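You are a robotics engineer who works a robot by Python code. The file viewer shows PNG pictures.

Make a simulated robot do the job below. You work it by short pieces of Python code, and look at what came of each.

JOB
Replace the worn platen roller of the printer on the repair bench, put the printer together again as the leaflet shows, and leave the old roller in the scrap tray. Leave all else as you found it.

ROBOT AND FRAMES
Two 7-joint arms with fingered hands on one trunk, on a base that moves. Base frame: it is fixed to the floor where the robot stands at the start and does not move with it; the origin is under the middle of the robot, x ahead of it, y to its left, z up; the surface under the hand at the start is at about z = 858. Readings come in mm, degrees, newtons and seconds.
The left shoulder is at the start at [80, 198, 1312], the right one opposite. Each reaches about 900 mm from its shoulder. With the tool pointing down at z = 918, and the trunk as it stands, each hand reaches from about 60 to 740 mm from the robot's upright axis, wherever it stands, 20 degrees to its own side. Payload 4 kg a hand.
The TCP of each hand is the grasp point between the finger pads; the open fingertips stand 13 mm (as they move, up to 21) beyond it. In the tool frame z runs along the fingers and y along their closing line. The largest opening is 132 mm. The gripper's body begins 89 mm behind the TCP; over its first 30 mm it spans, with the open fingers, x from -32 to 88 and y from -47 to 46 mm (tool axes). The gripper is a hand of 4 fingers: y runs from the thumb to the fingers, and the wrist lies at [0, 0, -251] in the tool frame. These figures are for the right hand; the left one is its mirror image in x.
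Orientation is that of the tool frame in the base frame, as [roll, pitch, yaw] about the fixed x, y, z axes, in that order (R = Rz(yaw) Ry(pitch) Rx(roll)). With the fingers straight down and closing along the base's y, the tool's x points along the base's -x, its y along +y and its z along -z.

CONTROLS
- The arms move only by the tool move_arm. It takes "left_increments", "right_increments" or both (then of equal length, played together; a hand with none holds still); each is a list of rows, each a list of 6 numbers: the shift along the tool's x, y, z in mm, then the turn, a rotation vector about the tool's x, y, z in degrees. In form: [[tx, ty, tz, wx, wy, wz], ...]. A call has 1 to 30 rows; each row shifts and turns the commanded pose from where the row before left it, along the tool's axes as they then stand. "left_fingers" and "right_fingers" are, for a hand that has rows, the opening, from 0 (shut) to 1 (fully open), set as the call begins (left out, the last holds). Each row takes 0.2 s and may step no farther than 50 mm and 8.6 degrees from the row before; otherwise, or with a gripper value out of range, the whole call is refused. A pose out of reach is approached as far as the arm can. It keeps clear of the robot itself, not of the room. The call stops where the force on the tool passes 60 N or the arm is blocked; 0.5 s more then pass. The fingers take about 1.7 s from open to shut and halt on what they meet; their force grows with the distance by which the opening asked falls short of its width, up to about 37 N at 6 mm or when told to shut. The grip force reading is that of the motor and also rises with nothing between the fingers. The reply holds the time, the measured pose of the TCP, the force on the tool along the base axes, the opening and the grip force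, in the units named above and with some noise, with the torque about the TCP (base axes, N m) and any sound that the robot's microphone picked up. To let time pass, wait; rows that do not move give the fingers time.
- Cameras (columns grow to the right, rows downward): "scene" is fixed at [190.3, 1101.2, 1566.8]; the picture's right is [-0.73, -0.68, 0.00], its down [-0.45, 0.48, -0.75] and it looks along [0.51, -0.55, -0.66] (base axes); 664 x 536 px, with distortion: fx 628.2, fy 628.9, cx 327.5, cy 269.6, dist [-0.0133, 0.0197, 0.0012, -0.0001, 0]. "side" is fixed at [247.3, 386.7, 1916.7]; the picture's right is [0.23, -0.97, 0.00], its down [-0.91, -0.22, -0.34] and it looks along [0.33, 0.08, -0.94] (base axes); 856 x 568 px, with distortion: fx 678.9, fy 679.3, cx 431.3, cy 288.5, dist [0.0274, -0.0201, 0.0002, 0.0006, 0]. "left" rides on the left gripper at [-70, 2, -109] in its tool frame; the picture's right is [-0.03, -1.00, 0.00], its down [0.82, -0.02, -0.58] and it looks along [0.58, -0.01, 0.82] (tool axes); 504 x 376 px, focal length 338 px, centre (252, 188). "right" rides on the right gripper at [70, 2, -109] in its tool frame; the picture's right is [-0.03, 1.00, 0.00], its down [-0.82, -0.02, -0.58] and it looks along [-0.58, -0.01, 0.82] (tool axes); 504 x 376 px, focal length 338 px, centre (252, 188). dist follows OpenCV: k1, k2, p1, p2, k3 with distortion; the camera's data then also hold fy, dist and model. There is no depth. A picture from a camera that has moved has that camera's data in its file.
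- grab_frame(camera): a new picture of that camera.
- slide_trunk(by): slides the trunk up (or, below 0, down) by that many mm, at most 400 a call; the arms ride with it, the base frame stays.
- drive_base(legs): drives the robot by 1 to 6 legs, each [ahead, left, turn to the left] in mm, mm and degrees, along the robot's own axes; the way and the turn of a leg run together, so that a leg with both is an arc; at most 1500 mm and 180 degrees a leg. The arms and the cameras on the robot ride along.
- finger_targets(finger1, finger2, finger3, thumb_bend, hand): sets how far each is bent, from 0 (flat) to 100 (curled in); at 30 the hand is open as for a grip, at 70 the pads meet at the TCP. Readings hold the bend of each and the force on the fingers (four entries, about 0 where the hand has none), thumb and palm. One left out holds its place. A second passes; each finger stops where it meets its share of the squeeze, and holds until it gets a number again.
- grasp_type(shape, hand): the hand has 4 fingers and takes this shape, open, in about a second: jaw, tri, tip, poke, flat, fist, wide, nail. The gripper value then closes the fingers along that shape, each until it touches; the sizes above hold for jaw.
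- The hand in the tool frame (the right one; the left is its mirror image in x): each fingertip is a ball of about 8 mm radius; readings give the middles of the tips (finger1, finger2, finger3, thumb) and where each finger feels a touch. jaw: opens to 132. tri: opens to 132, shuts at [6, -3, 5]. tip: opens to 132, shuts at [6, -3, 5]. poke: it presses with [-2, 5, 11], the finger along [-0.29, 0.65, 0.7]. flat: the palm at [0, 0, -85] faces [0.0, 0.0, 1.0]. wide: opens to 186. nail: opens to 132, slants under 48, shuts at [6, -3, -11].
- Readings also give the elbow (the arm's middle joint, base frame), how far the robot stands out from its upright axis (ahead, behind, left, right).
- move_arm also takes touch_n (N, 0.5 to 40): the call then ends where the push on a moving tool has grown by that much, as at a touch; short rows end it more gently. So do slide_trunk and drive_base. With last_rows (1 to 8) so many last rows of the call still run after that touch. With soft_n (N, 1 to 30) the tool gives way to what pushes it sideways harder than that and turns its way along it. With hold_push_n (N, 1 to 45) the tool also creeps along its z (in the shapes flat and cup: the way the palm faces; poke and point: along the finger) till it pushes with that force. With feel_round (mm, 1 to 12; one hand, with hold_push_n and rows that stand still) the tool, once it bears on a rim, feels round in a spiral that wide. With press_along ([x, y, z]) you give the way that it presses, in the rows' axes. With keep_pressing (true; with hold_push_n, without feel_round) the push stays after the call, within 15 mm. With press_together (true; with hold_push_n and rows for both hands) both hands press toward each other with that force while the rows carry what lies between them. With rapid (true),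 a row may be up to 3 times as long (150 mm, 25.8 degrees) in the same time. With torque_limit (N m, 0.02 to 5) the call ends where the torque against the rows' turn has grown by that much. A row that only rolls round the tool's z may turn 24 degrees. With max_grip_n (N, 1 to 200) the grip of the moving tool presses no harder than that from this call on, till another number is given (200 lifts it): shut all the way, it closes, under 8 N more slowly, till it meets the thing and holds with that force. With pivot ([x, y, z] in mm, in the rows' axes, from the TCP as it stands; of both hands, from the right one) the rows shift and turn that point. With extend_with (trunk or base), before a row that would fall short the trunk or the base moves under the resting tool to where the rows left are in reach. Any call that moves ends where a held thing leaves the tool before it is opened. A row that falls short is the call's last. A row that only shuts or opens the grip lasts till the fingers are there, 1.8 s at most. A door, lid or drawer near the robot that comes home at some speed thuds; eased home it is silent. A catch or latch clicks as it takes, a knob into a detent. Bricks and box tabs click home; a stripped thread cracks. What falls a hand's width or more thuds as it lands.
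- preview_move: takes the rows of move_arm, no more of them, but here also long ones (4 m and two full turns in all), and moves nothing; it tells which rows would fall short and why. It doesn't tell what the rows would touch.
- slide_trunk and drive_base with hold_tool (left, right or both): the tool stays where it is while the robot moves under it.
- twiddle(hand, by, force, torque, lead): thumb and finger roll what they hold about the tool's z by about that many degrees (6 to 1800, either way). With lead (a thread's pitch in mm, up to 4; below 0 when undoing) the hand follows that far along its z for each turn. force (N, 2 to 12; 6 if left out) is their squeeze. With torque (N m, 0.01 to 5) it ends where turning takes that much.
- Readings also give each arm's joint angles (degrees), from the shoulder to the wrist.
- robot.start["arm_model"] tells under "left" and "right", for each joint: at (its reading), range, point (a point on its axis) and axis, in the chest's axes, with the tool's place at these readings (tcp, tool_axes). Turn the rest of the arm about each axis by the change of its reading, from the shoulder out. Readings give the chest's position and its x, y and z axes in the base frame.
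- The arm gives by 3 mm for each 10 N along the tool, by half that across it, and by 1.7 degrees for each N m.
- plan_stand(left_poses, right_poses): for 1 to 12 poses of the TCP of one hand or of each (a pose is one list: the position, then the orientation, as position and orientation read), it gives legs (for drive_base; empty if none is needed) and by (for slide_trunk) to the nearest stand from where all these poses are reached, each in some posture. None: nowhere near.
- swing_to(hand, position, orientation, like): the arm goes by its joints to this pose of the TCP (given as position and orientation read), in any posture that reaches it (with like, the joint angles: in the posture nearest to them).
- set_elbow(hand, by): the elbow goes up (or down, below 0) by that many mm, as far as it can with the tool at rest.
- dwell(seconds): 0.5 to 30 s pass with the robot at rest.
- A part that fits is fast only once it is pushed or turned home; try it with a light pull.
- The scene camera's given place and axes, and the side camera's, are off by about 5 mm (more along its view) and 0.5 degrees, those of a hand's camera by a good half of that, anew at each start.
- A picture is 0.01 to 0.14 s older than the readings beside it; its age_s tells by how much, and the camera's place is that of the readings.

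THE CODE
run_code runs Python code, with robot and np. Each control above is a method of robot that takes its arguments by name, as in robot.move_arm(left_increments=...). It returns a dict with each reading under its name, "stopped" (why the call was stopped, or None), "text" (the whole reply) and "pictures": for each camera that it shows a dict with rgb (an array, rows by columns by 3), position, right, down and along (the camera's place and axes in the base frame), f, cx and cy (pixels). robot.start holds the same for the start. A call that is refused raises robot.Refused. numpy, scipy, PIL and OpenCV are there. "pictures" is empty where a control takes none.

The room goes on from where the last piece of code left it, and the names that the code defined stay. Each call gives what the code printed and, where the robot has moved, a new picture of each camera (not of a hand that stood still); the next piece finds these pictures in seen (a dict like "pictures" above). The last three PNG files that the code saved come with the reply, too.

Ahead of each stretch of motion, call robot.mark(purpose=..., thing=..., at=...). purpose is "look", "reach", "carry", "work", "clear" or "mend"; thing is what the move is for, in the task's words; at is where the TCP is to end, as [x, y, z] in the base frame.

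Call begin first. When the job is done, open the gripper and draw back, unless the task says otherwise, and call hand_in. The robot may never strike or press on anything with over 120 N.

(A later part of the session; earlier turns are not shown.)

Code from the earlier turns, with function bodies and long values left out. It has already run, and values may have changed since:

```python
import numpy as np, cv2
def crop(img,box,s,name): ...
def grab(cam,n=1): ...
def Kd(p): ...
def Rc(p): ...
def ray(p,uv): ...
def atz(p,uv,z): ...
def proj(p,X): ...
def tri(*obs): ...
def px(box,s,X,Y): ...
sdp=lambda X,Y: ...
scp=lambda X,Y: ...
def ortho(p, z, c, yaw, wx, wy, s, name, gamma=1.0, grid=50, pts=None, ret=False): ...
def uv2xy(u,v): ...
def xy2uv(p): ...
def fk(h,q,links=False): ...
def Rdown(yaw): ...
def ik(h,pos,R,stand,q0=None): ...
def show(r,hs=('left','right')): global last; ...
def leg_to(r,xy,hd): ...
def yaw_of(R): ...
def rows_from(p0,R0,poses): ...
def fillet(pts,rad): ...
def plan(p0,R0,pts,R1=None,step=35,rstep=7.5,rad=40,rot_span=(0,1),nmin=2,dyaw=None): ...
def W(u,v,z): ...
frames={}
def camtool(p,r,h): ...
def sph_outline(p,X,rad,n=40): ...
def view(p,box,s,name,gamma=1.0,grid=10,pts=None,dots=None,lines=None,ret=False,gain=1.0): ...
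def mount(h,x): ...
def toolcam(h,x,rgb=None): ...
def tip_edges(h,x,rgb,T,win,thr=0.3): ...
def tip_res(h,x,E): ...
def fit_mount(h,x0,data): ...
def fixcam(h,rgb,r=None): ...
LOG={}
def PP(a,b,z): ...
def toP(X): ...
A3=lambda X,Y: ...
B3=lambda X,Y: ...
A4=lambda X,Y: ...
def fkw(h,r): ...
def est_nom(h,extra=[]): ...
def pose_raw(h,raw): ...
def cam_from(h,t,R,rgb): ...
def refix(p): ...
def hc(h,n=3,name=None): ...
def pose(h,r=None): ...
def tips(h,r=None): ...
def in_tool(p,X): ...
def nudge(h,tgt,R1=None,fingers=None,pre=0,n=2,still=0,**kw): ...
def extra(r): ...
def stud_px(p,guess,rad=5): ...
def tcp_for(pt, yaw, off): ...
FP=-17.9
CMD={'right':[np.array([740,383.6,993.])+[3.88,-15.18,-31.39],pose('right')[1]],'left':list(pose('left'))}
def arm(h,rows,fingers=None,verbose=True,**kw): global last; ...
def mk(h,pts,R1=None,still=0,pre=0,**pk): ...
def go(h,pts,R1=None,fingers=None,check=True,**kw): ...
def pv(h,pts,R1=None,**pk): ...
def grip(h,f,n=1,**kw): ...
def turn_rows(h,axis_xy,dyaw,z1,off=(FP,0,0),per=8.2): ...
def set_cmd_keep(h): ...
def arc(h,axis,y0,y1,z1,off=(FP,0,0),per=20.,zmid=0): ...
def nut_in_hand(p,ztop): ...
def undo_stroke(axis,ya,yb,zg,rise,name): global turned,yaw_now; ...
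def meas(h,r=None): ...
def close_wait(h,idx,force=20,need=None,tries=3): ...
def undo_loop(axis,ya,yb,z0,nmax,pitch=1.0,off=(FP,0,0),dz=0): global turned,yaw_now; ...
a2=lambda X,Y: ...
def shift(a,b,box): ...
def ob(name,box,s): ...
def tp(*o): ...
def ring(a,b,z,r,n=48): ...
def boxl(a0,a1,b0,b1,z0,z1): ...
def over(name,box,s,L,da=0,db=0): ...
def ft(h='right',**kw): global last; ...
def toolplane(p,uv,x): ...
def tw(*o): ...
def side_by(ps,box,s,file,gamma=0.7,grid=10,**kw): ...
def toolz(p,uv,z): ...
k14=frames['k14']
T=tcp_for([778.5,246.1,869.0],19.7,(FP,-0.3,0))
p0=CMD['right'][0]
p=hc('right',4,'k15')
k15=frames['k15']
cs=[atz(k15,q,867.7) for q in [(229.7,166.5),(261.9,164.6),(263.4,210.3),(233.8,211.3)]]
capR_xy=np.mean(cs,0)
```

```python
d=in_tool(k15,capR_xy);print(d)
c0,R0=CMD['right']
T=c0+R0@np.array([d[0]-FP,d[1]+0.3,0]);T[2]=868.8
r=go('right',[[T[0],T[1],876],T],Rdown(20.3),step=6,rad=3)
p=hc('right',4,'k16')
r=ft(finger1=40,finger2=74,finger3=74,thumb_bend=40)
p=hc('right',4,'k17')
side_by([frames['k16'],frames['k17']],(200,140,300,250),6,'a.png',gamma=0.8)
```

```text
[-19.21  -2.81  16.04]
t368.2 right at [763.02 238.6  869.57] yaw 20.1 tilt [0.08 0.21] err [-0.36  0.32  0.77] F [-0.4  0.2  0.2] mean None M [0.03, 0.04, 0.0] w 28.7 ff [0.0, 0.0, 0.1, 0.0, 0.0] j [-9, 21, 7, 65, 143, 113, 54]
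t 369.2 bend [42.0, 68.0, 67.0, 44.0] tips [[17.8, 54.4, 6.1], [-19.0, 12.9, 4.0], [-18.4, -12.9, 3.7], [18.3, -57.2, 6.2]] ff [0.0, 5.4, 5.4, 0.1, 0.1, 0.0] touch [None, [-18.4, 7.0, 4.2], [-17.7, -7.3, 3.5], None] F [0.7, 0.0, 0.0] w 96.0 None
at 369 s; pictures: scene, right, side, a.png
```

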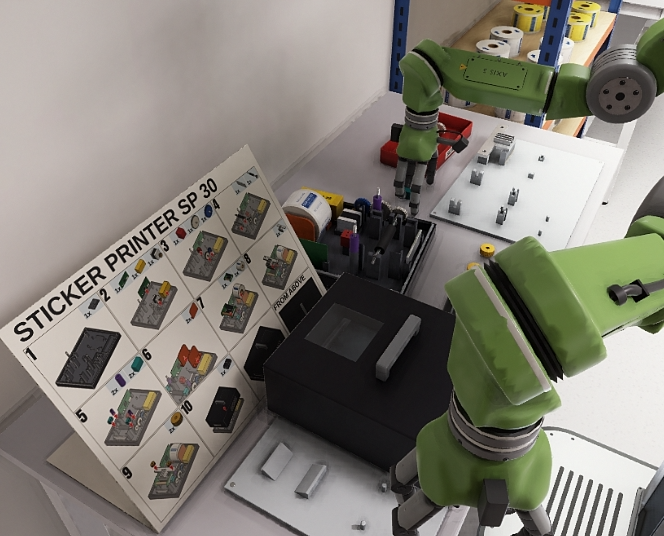

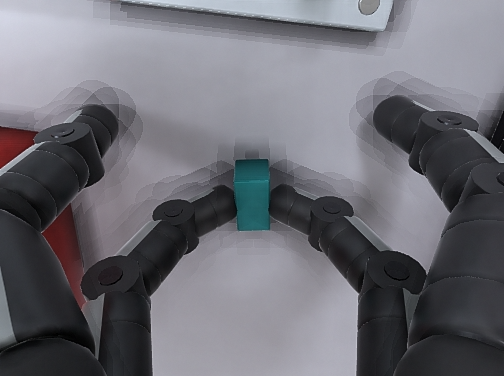

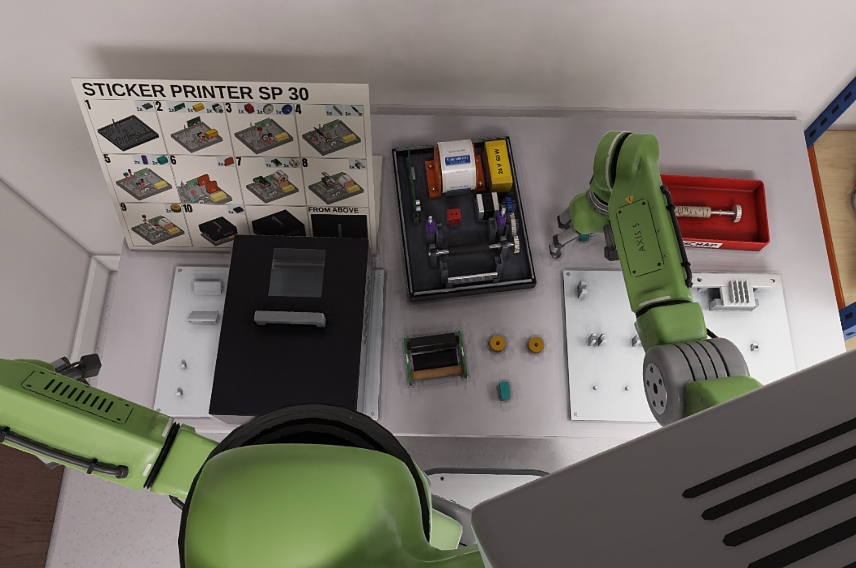

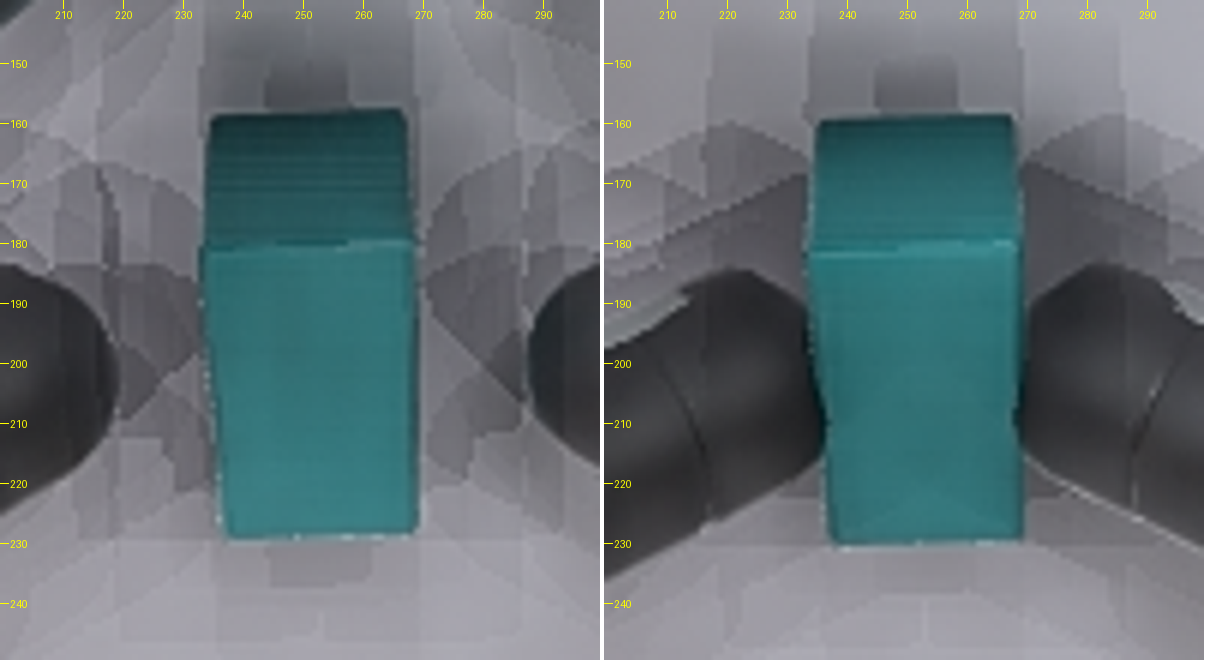

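```python
T=PP(-54.2,-57.8,935.5)
robot.mark(purpose='carry',thing='right bearing cap',at=[float(x) for x in PP(-54.2,-57.8,925.5)])
p0=CMD['right'][0]
r=go('right',[[p0[0],p0[1],935],PP(-54.2,-135,962),PP(-54.2,-57.8,962),T],Rdown(20.3),step=22,rad=18)
p=hc('right',5,'k18');print(toP(meas('right')[0]),toP(p['t']))
view(p,(190,100,310,240),7,'a.png',gamma=0.7)
side_by([frames['k7'],frames['k9']],(200,100,290,240),6,'b.png',gamma=0.7)
```

```text
t372.7 right at [688.67 364.84 934.84] yaw 20.1 tilt [0.04 0.17] err [-0.29 -0.9  -0.66] F [0.2 0.  0.5] mean None M [-0.03, 0.0, 0.01] w 99.6 ff [0.0, 5.4, 5.4, 0.1, 0.0] j [-27, 18, 14, 72, 133, 130, 62]
   tips [[17.0, 56.6, 5.8], [-19.0, 12.9, 4.0], [-18.4, -12.9, 3.7], [18.3, -57.2, 6.2]] touch [None, [-18.0, 6.9, 3.7], [-17.9, -7.7, 3.8], None]
[-54.8 -58.5 934.8] [-54.9 -58.7 935.1]
at 373 s; pictures: scene, right, side, a.png, b.png
```

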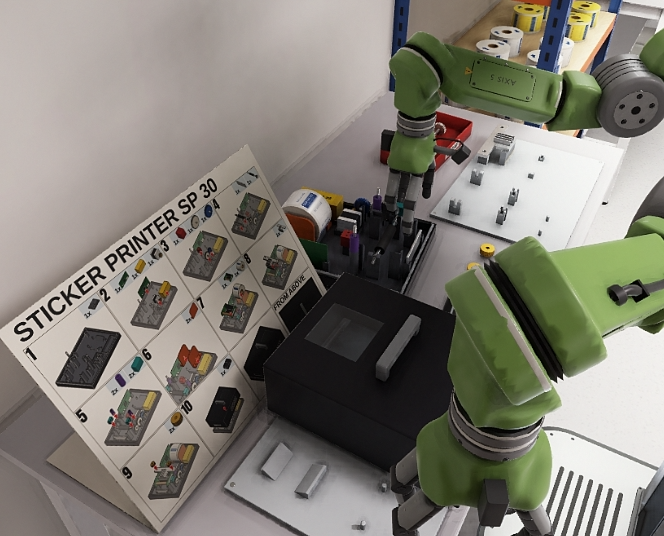

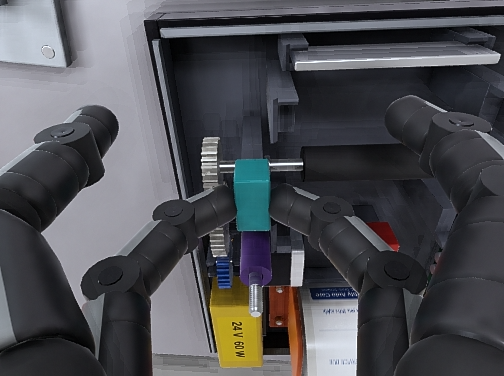

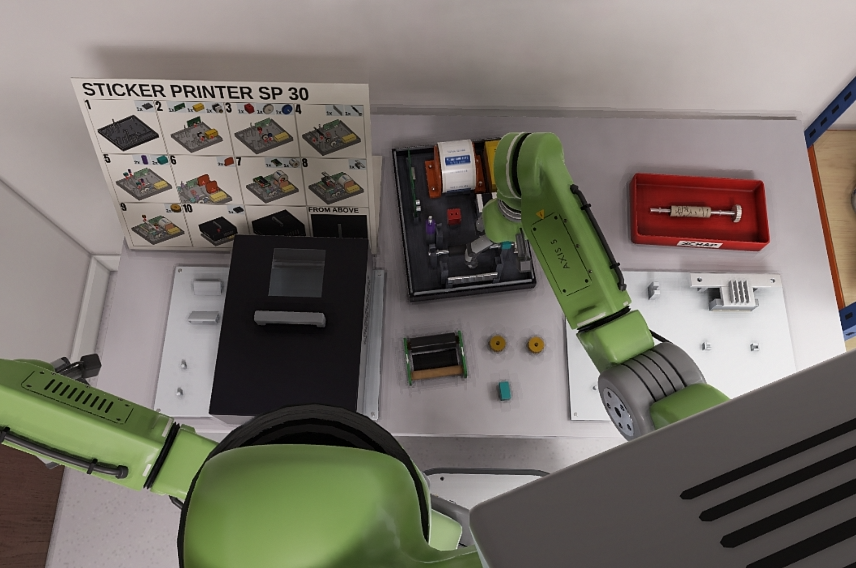

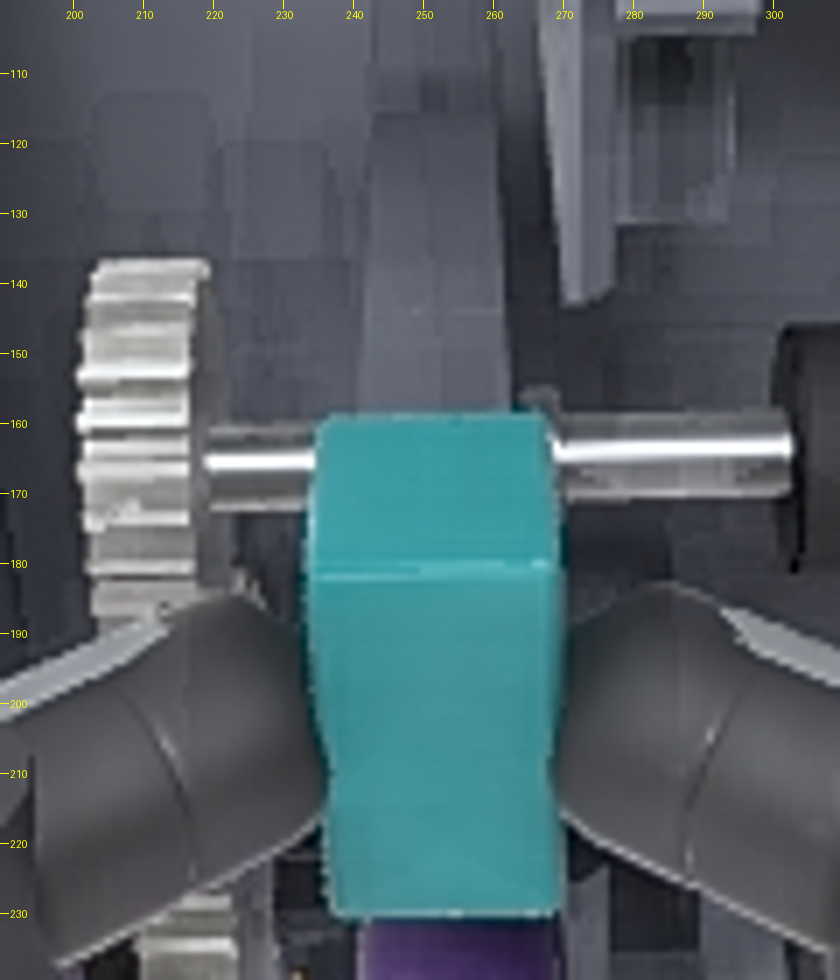

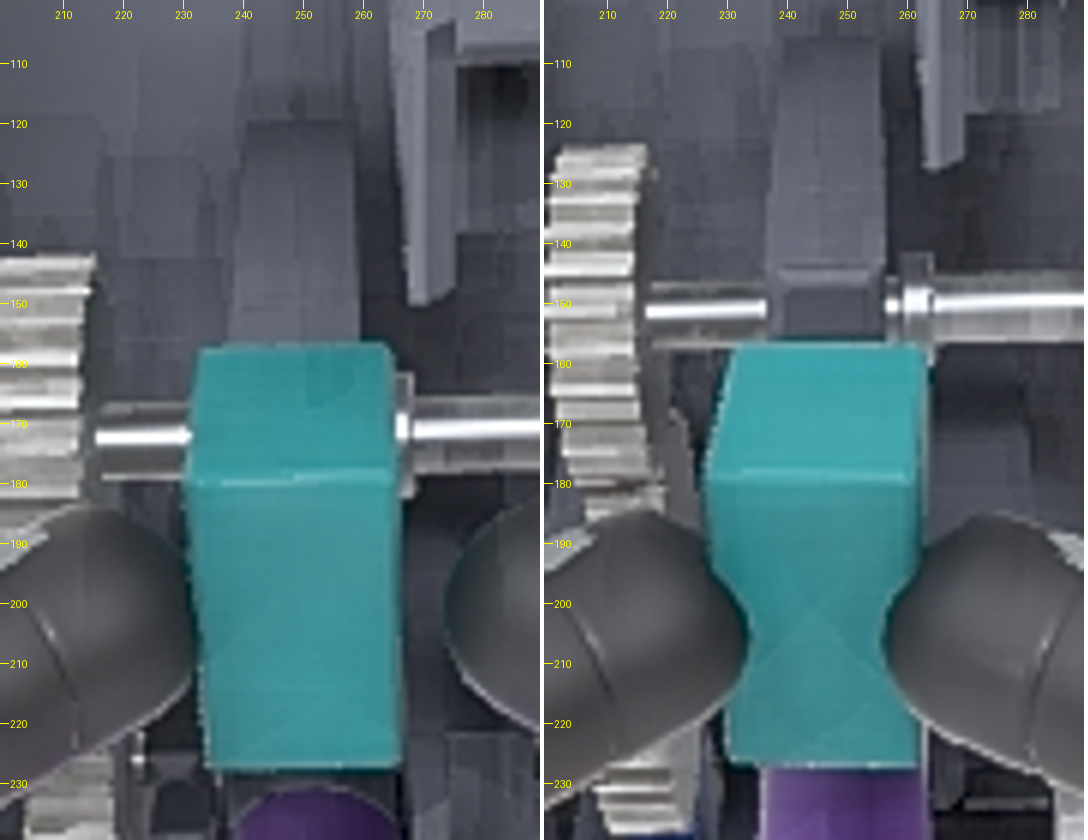

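```python
k18=frames['k18'];k7=frames['k7']
print('k7 shaft',toP(atz(k7,(277,171.4),899.3)),'cap front bottom',toP(atz(k7,(248.5,156.7),908)),'top front',toP(atz(k7,(248,179.3),923.7)),'top back',toP(atz(k7,(250.5,227.7),923.7)), toP(k7['t']))
zt=k18['t'][2]-1.6
print('k18 shaft',toP(atz(k18,(277,164.4),899.3)),'cap front bottom',toP(atz(k18,(251.3,158.7),zt-15.7)),'top front',toP(atz(k18,(251.5,181),zt)),'top back',toP(atz(k18,(253,230.3),zt)))
```

```text
k7 shaft [-36.  -43.6 899.3] cap front bottom [-49.6 -56.7 908. ] top front [-48.2 -56.8 923.7] top back [-22.3 -56.7 923.7] [-53.4 -55.  927.1]
k18 shaft [-36.2 -46.8 899.3] cap front bottom [-51.  -59.1 917.8] top front [-50.  -59.1 933.5] top back [-23.7 -59.4 933.5]
at 373 s; pictures: none, as the robot has not moved
```

```python
a0,b0,z0=toP(CMD['right'][0])
r=go('right',[PP(a0+1.2,b0,932),PP(a0+1.0,b0,923)],step=1.6,rad=0.5,touch_n=2)
p=hc('right',5,'k19');print(toP(meas('right')[0]),toP(p['t']))
side_by([frames['k7'],p],(195,120,295,240),6,'b.png',gamma=0.7)
```

```text
t375.2 right at [690.75 365.81 924.32] yaw 20.1 tilt [0.06 0.16] err [ 0.87 -0.07  1.32] F [-0.5  0.2  0.9] mean None M [0.0, -0.08, -0.01] w 99.6 ff [0.0, 5.8, 7.0, 0.0, 0.0] j [-27, 19, 12, 71, 135, 127, 64]
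   tips [[17.0, 56.6, 5.8], [-19.0, 12.9, 4.0], [-18.4, -12.9, 3.7], [18.3, -57.2, 6.2]] touch [None, [-17.8, 7.4, 4.4], [-18.0, -9.3, 4.5], None]
[-52.5 -58.4 924.3] [-52.9 -58.4 923.9]
at 375 s; pictures: scene, right, side, b.png
```

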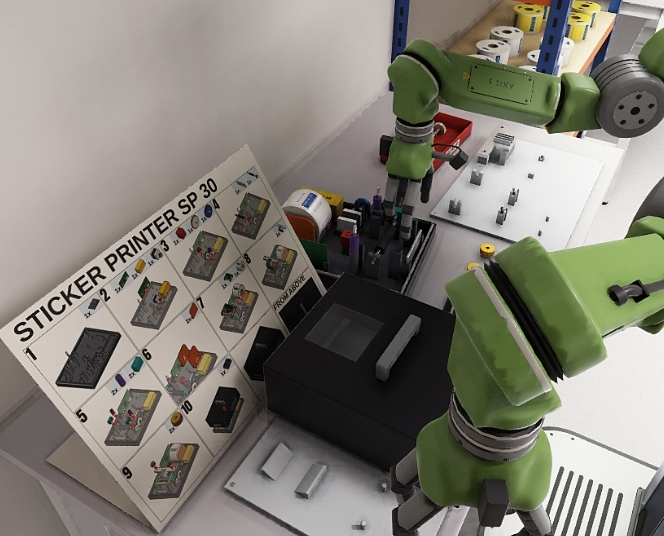

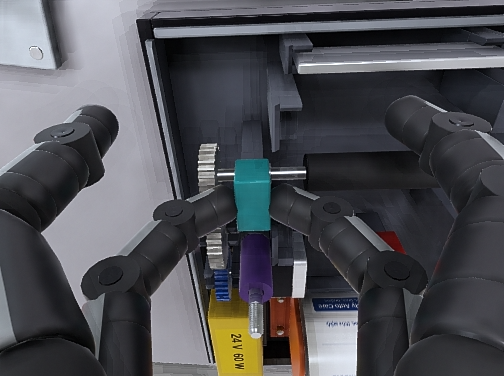

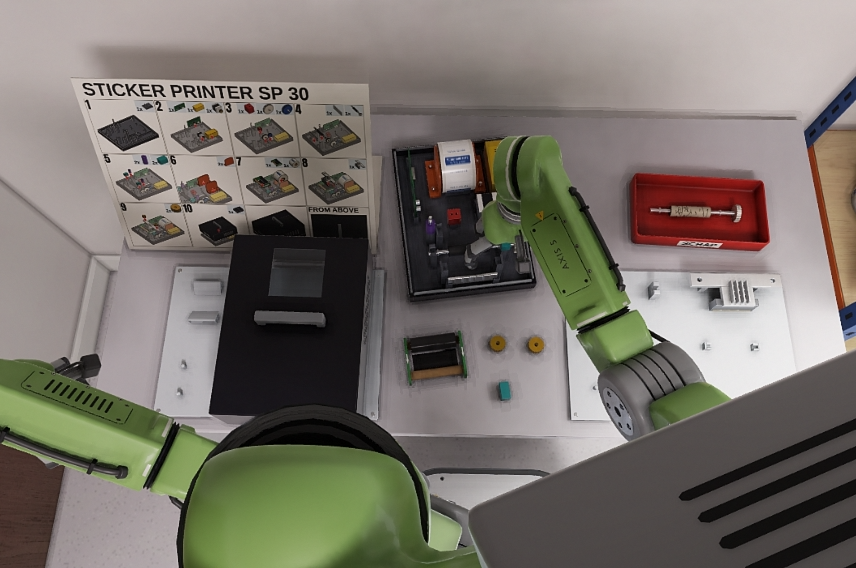

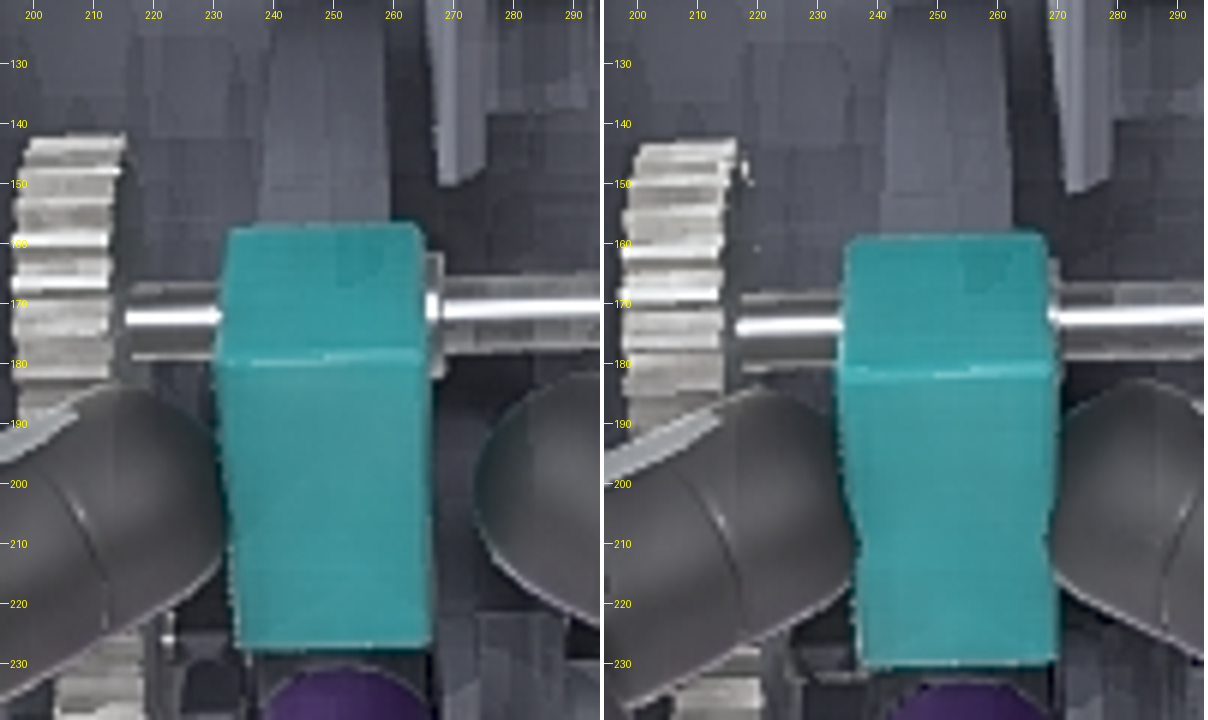

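```python
a0,b0,z0=toP(CMD['right'][0])
robot.mark(purpose='clear',thing='right bearing cap',at=[float(x) for x in PP(a0,b0,943)])
r=ft(finger2=63.5,finger3=65.5)
hc('right',3,'k20')
r=go('right',[PP(a0,b0-0.8,928),PP(a0-1,b0-1,942)],step=7,rad=1)
p=hc('right',5,'k21');print(toP(meas('right')[0]),toP(p['t']))
side_by([frames['k20'],frames['k6'],p],(200,120,290,240),4.5,'b.png',gamma=0.7)
view(frames['k5'],(190,100,320,250),6,'a.png',gamma=0.8)
print(frames['k5']['t'],frames['k4']['t'],LOG['capL_park'])
```

```text
t 376.5 bend [40.0, 63.0, 67.0, 43.0] tips [[17.0, 56.6, 5.8], [-18.2, 20.7, 3.7], [-17.9, -13.2, 5.0], [18.3, -57.2, 6.2]] ff [0.1, 0.0, 3.1, 0.0, 0.1, 0.1] touch [None, None, [-17.8, -12.4, 8.2], None] F [0.7, -0.8, 2.0] w 99.6 None
t378.2 right at [689.77 364.6  942.74] yaw 20.1 tilt [0.13 0.2 ] err [0.26 0.04 0.74] F [0.9 0.2 0.1] mean None M [0.02, 0.02, -0.02] w 99.6 ff [0.0, 0.0, 0.0, 0.0, 0.1] j [-26, 18, 15, 73, 132, 132, 60]
[-53.8 -59.2 942.7] [-54.  -59.2 943.2]
[460.78 313.68 869.58] [460.77 313.15 867.21] (array([461.1 , 313.53, 866.97]), array([[-0.94, -0.35,  0.  ],
       [-0.35,  0.94, -0.  ],
       [-0.  , -0.  , -1.  ]]), (array([461.1 , 313.53, 866.97]), array([[-0.94, -0.35,  0.  ],
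       [-0.35,  0.94, -0.  ],
       [-0.  , -0.  , -1.  ]])))
at 378 s; pictures: scene, right, side, b.png, a.png
```

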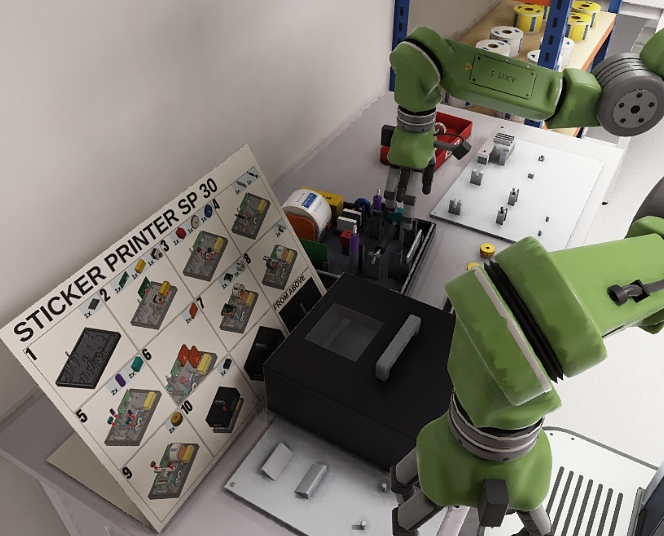

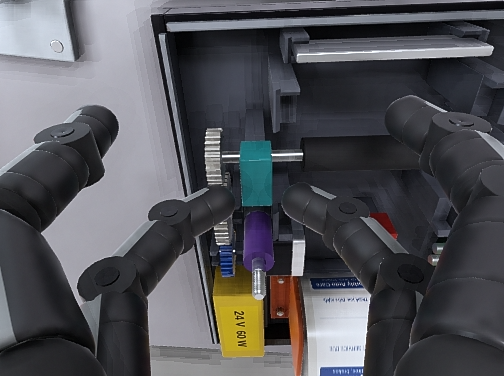

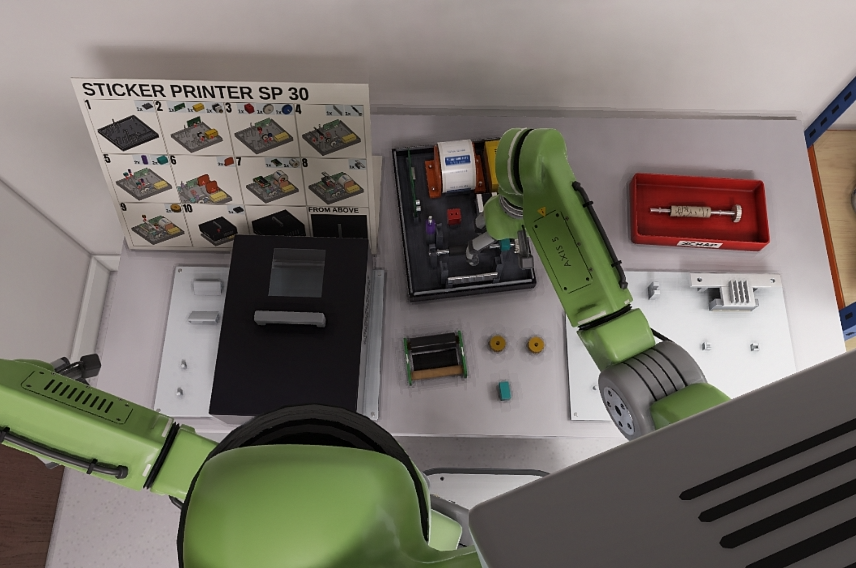

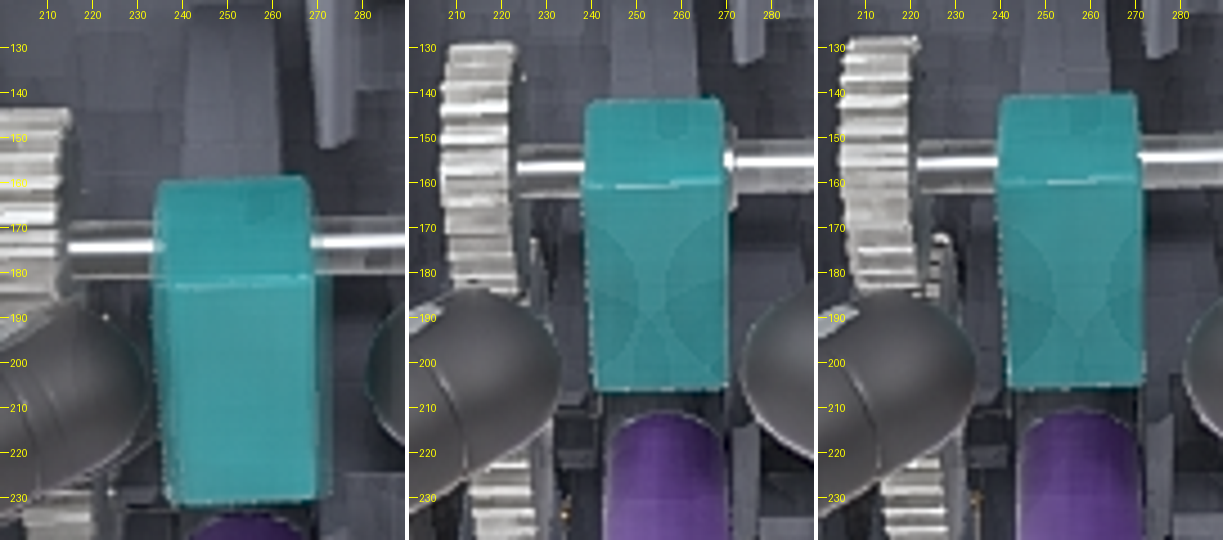

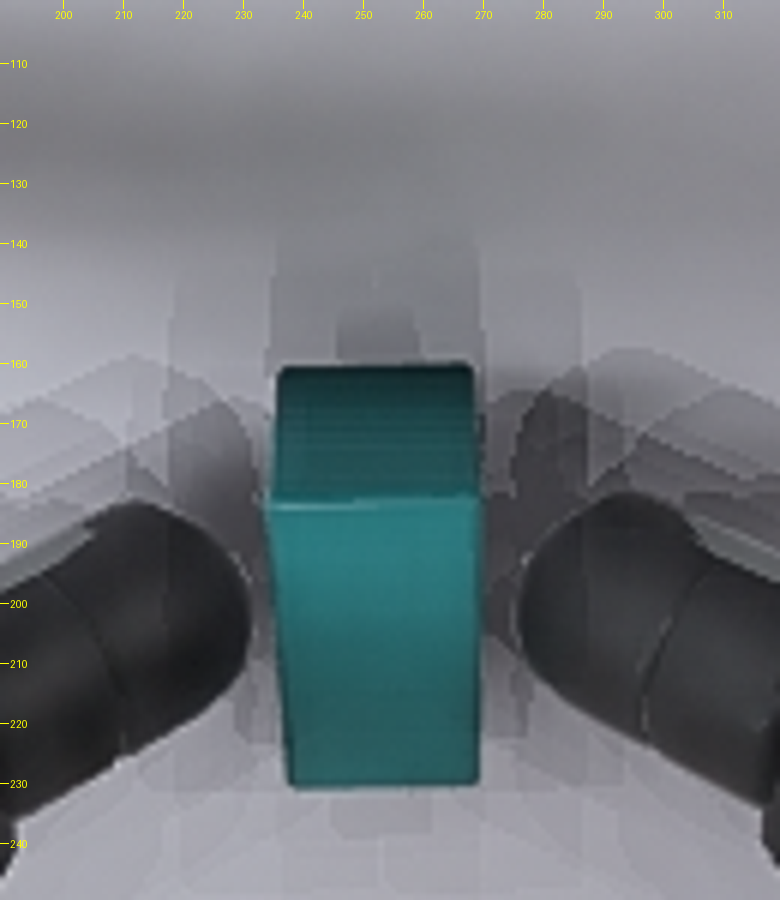

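```python
k5=frames['k5']
cs=[atz(k5,q,867.7) for q in [(234.2,183.4),(269.8,182),(269.3,230),(237.7,230.6)]]
print([in_tool(k5,c).round(1) for c in cs]); capL_xy=np.mean(cs,0)
T=tcp_for([capL_xy[0],capL_xy[1],869.0],20.3,(FP,-0.3,0));print(T)
robot.mark(purpose='reach',thing='left bearing cap',at=[float(x) for x in T])
p0=CMD['right'][0]
r=go('right',[PP(-85,-59,955),[T[0]+25,T[1]+5,925],[T[0],T[1],884]],Rdown(20.3),fingers=0.22,step=28,rad=30)
p=hc('right',4,'k22');view(p,(190,110,310,230),8,'a.png',gamma=0.8)
```

```text
[array([-6.1, -7.3,  1.9]), array([-5.8,  6.9,  1.9]), array([-31.5,   6.6,   1.9]), array([-31.5,  -7.4,   2. ])]
[461.58 313.94 869.  ]
t381.1 right at [462.36 313.48 883.68] yaw 20.1 tilt [0.1  0.17] err [ 0.78 -0.46 -0.32] F [-0.2  0.3  0.3] mean None M [0.01, 0.0, -0.02] w 28.6 ff [0.0, 0.1, 0.0, 0.0, 0.0] j [-48, -16, 13, 106, 134, 129, 84]
at 381 s; pictures: scene, right, side, a.png
```

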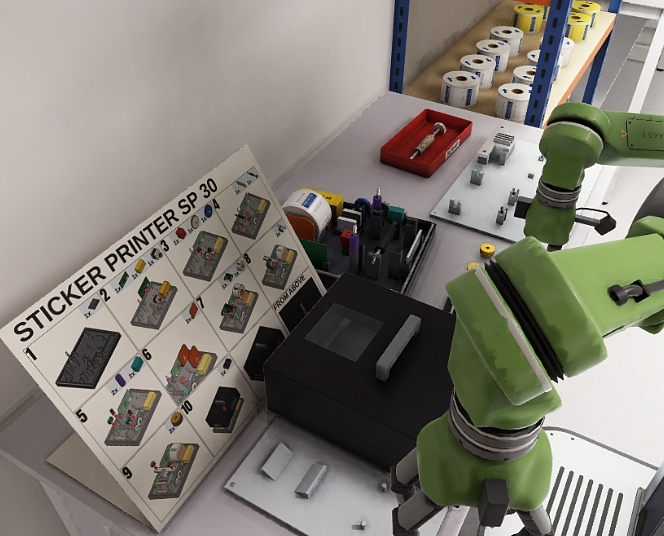

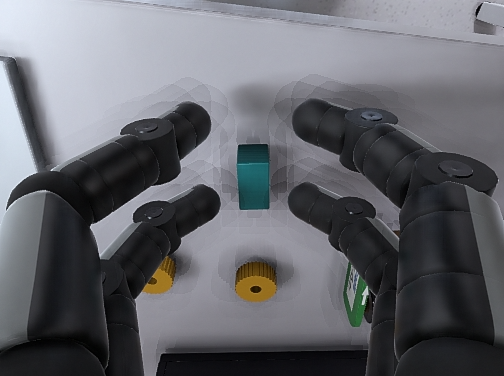

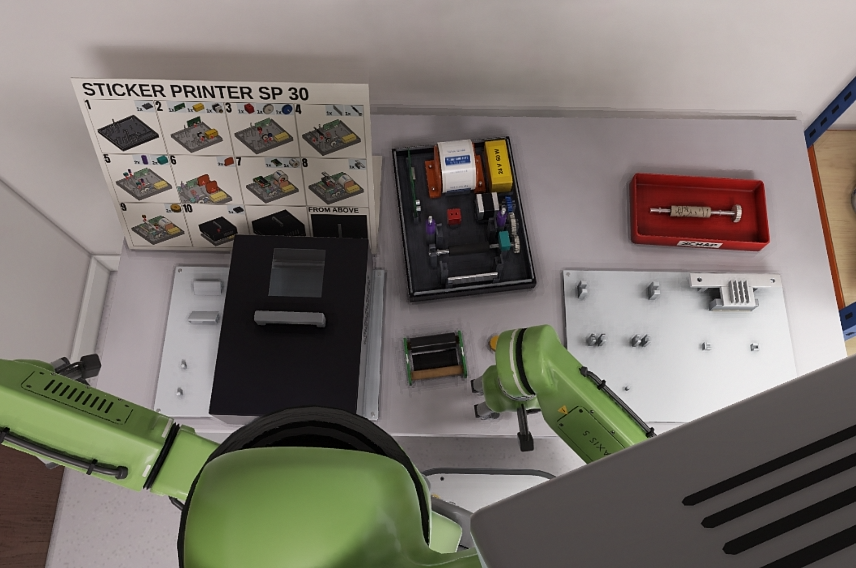

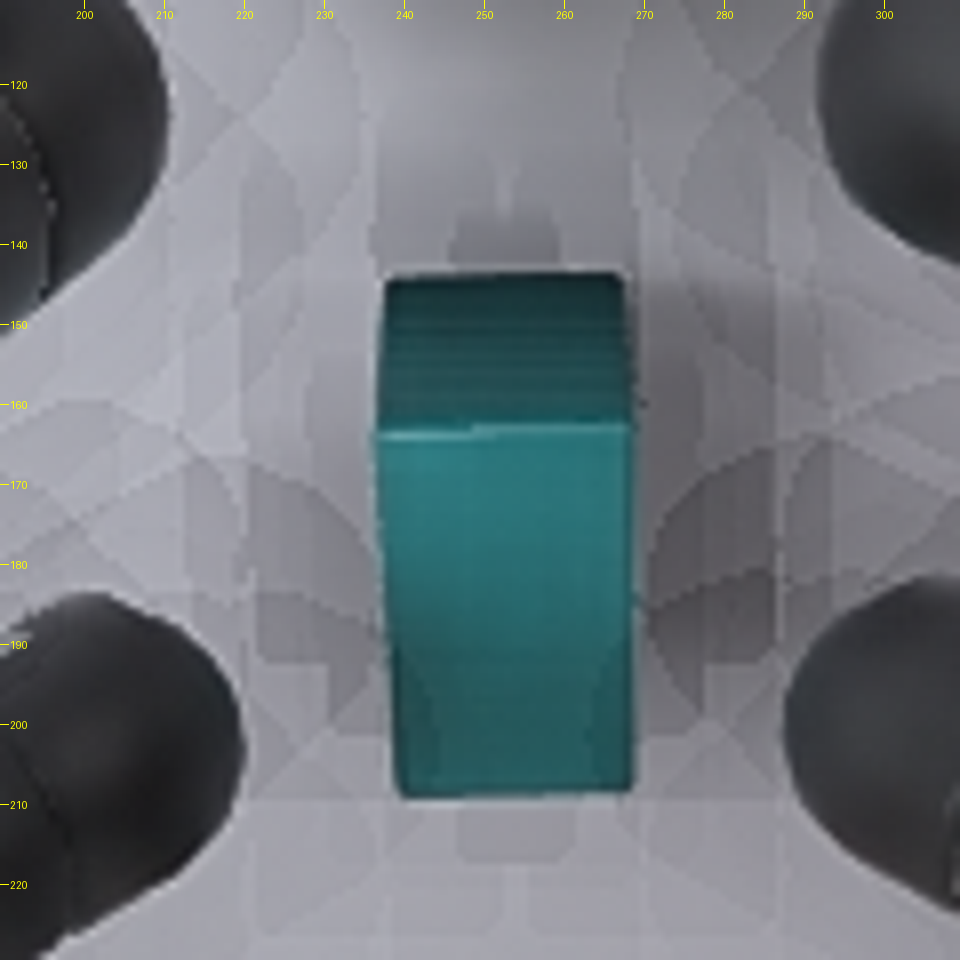

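```python
c0=CMD['right'][0]
r=go('right',[[c0[0],c0[1],867.8]],step=8)
r=ft(finger1=40,finger2=74,finger3=74,thumb_bend=40)
p=hc('right',4,'k23')
if min(r['right_finger forces'][1:3])>3:
    robot.mark(purpose='carry',thing='left bearing cap',at=[float(x) for x in PP(-54,57.3,924.5)])
    p0=CMD['right'][0]
    r=go('right',[[p0[0],p0[1],945],PP(-110,50,962),PP(-54,57.3,962),PP(-54,57.3,935)],Rdown(20.3),step=26,rad=22)
    p=hc('right',5,'k24');print(toP(meas('right')[0]),toP(p['t']))
    side_by([frames['k2'],p],(205,100,300,240),6.3,'b.png',gamma=0.7)
```

```text
t382.2 right at [460.74 313.7  868.37] yaw 20.1 tilt [0.03 0.2 ] err [-1.04 -0.13  0.57] F [-0.1  0.1 -0.3] mean None M [0.01, -0.01, -0.01] w 28.6 ff [0.0, 0.0, 0.0, 0.0, 0.1] j [-48, -15, 12, 104, 136, 124, 87]
t 383.2 bend [42.0, 68.0, 67.0, 42.0] tips [[18.7, 54.2, 6.0], [-18.2, 12.5, 3.4], [-17.6, -14.0, 5.0], [18.9, -58.6, 5.1]] ff [0.0, 5.3, 5.4, 0.0, 0.0, 0.0] touch [None, [-17.9, 6.9, 4.2], [-18.4, -8.3, 5.1], None] F [-0.8, 0.1, -0.8] w 97.0 None
t387.2 right at [649.61 474.25 933.25] yaw 20.6 tilt [-0.16 -0.08] err [ 0.57  0.55 -1.75] F [-0.3  0.1 -0.4] mean None M [0.03, 0.01, -0.02] w 99.6 ff [0.0, 5.5, 5.5, 0.0, 0.1] j [-39, 32, 6, 60, 138, 122, 79]
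   tips [[17.1, 57.1, 5.2], [-18.2, 12.5, 3.4], [-17.4, -12.8, 3.6], [18.9, -58.6, 5.1]] touch [None, [-18.4, 7.4, 4.1], [-18.3, -8.0, 3.0], None]
[-53.3  57.6 933.2] [-54.   57.7 932.5]
at 387 s; pictures: scene, right, side, b.png
```

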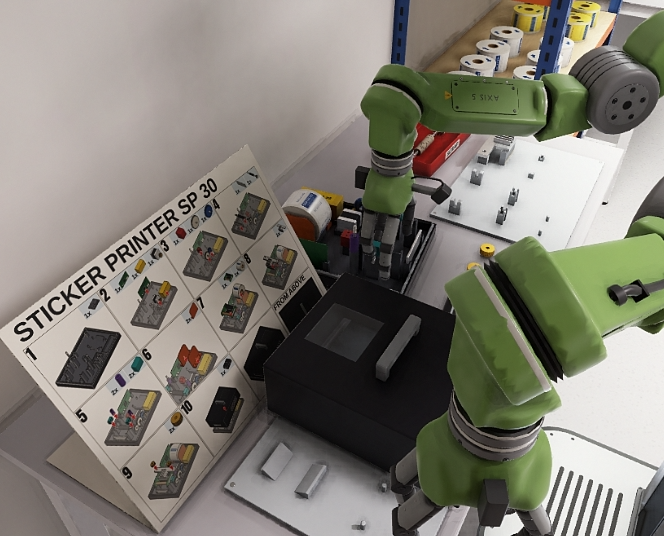

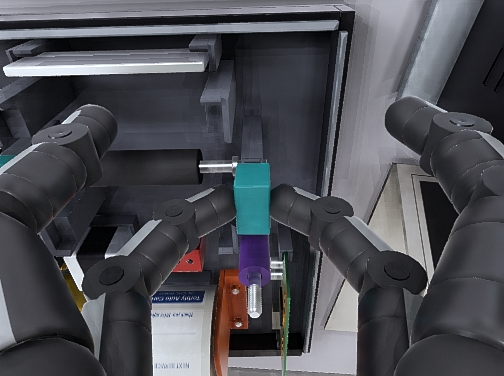

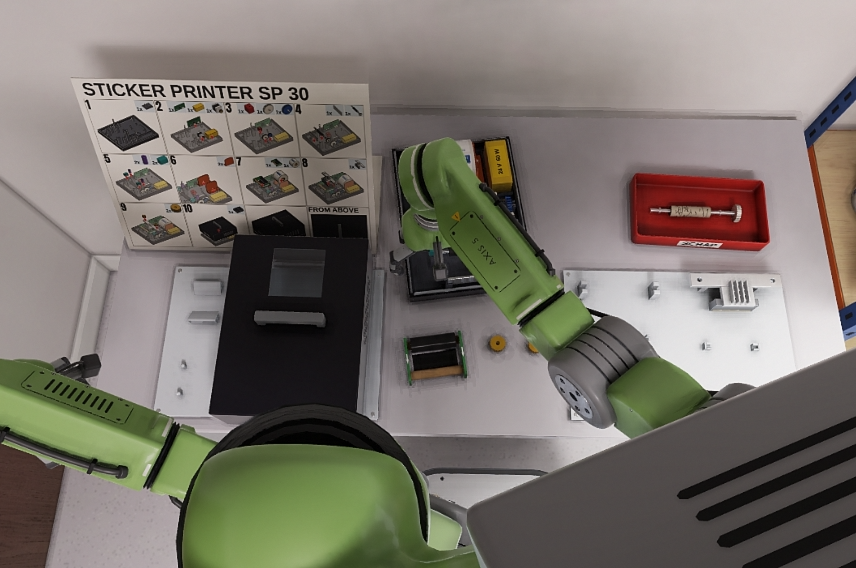

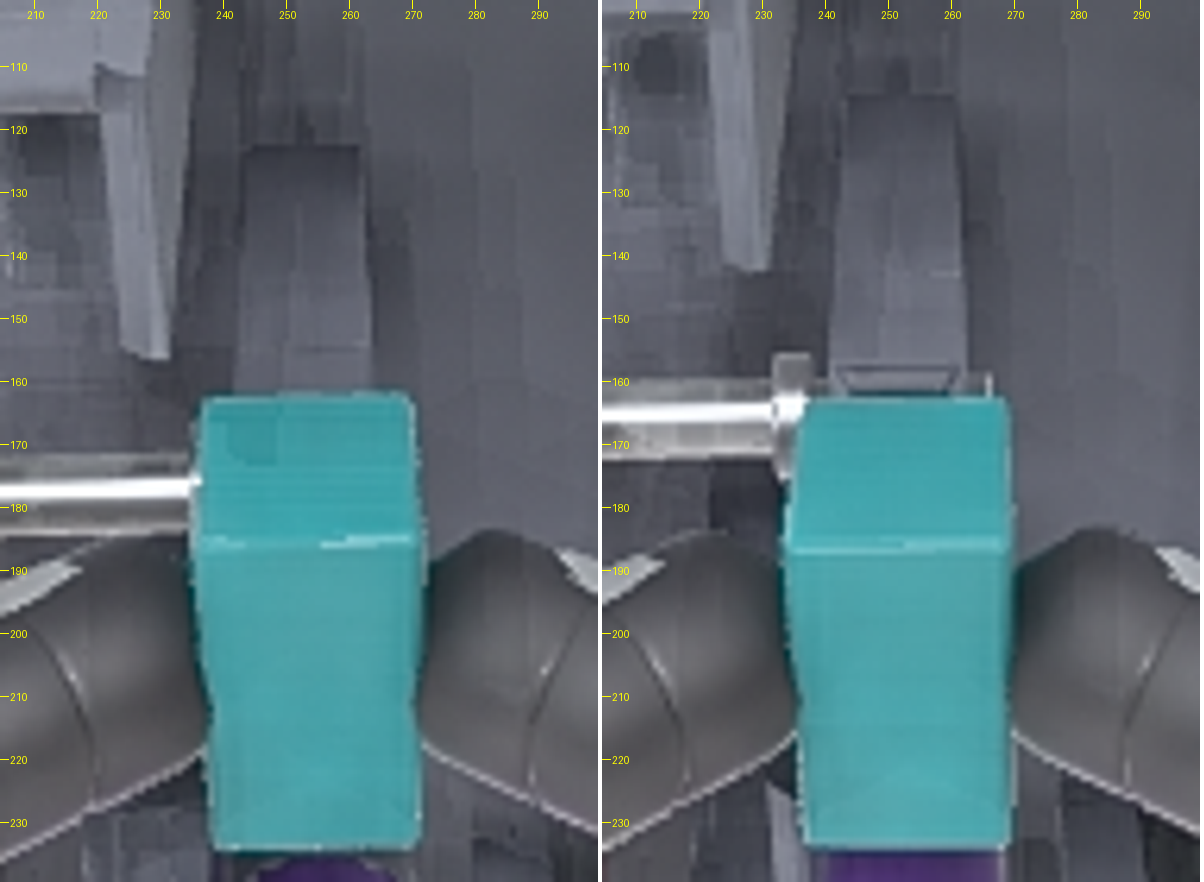

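```python
k2=frames['k2'];k24=frames['k24']
s2=toolz(k2,(215,177.7),924.0-899.3);s24=toolz(k24,(215,165.7),933.0-899.3)
q2=toolz(k2,(252.5,155),924-903);q24=toolz(k24,(251.6,152),933-908)
c2=toolz(k2,(253.4,162),16.5);c24=toolz(k24,(252.2,162.6),16.5)
print(s2,s24,q2,q24,c2,c24)
dx=(s24[0]-c24[0])-(s2[0]-c2[0]); dy=(q24[1]-c24[1])-(q2[1]-c2[1]);print(dx,dy)
c0,R0=CMD['right']; T=c0+R0@np.array([dx,dy,0])
r=go('right',[[T[0],T[1],931],[T[0],T[1],921.5]],step=1.7,rad=0.5,touch_n=2)
p=hc('right',5,'k25');print(toP(meas('right')[0]),toP(p['t']))
side_by([frames['k2'],p],(205,100,300,240),6.3,'b.png',gamma=0.7)
```

```text
[-18.16 -18.2   24.7 ] [-17.  -18.9  33.7] [-4.25  0.06 21.  ] [-4.97 -0.37 25.  ] [-5.15  0.42 16.5 ] [-5.44 -0.11 16.5 ]
1.451832952159961 0.10140633807372312
t389.9 right at [648.67 474.15 924.3 ] yaw 20.6 tilt [-0.07 -0.03] err [0.88 0.73 2.8 ] F [-0.5  0.8 -1.4] mean None M [0.0, 0.02, 0.03] w 99.6 ff [0.0, 5.7, 5.2, 0.1, 0.0] j [-39, 31, 5, 60, 140, 119, 80]
   STOP stopped in row 11 (right hand): the force on the tool changed by as much as was asked; the commanded pose now lies on the row's line, as far along as the tool got
   ['heard: snap']
   tips [[17.1, 57.1, 5.2], [-18.2, 12.5, 3.4], [-17.4, -12.8, 3.6], [18.9, -58.6, 5.1]] touch [None, [-17.4, 6.8, 4.1], [-17.4, -6.7, 3.8], None]
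[-54.2  57.9 924.3] [-54.1  57.9 924.4]
at 390 s; pictures: scene, right, side, b.png
```

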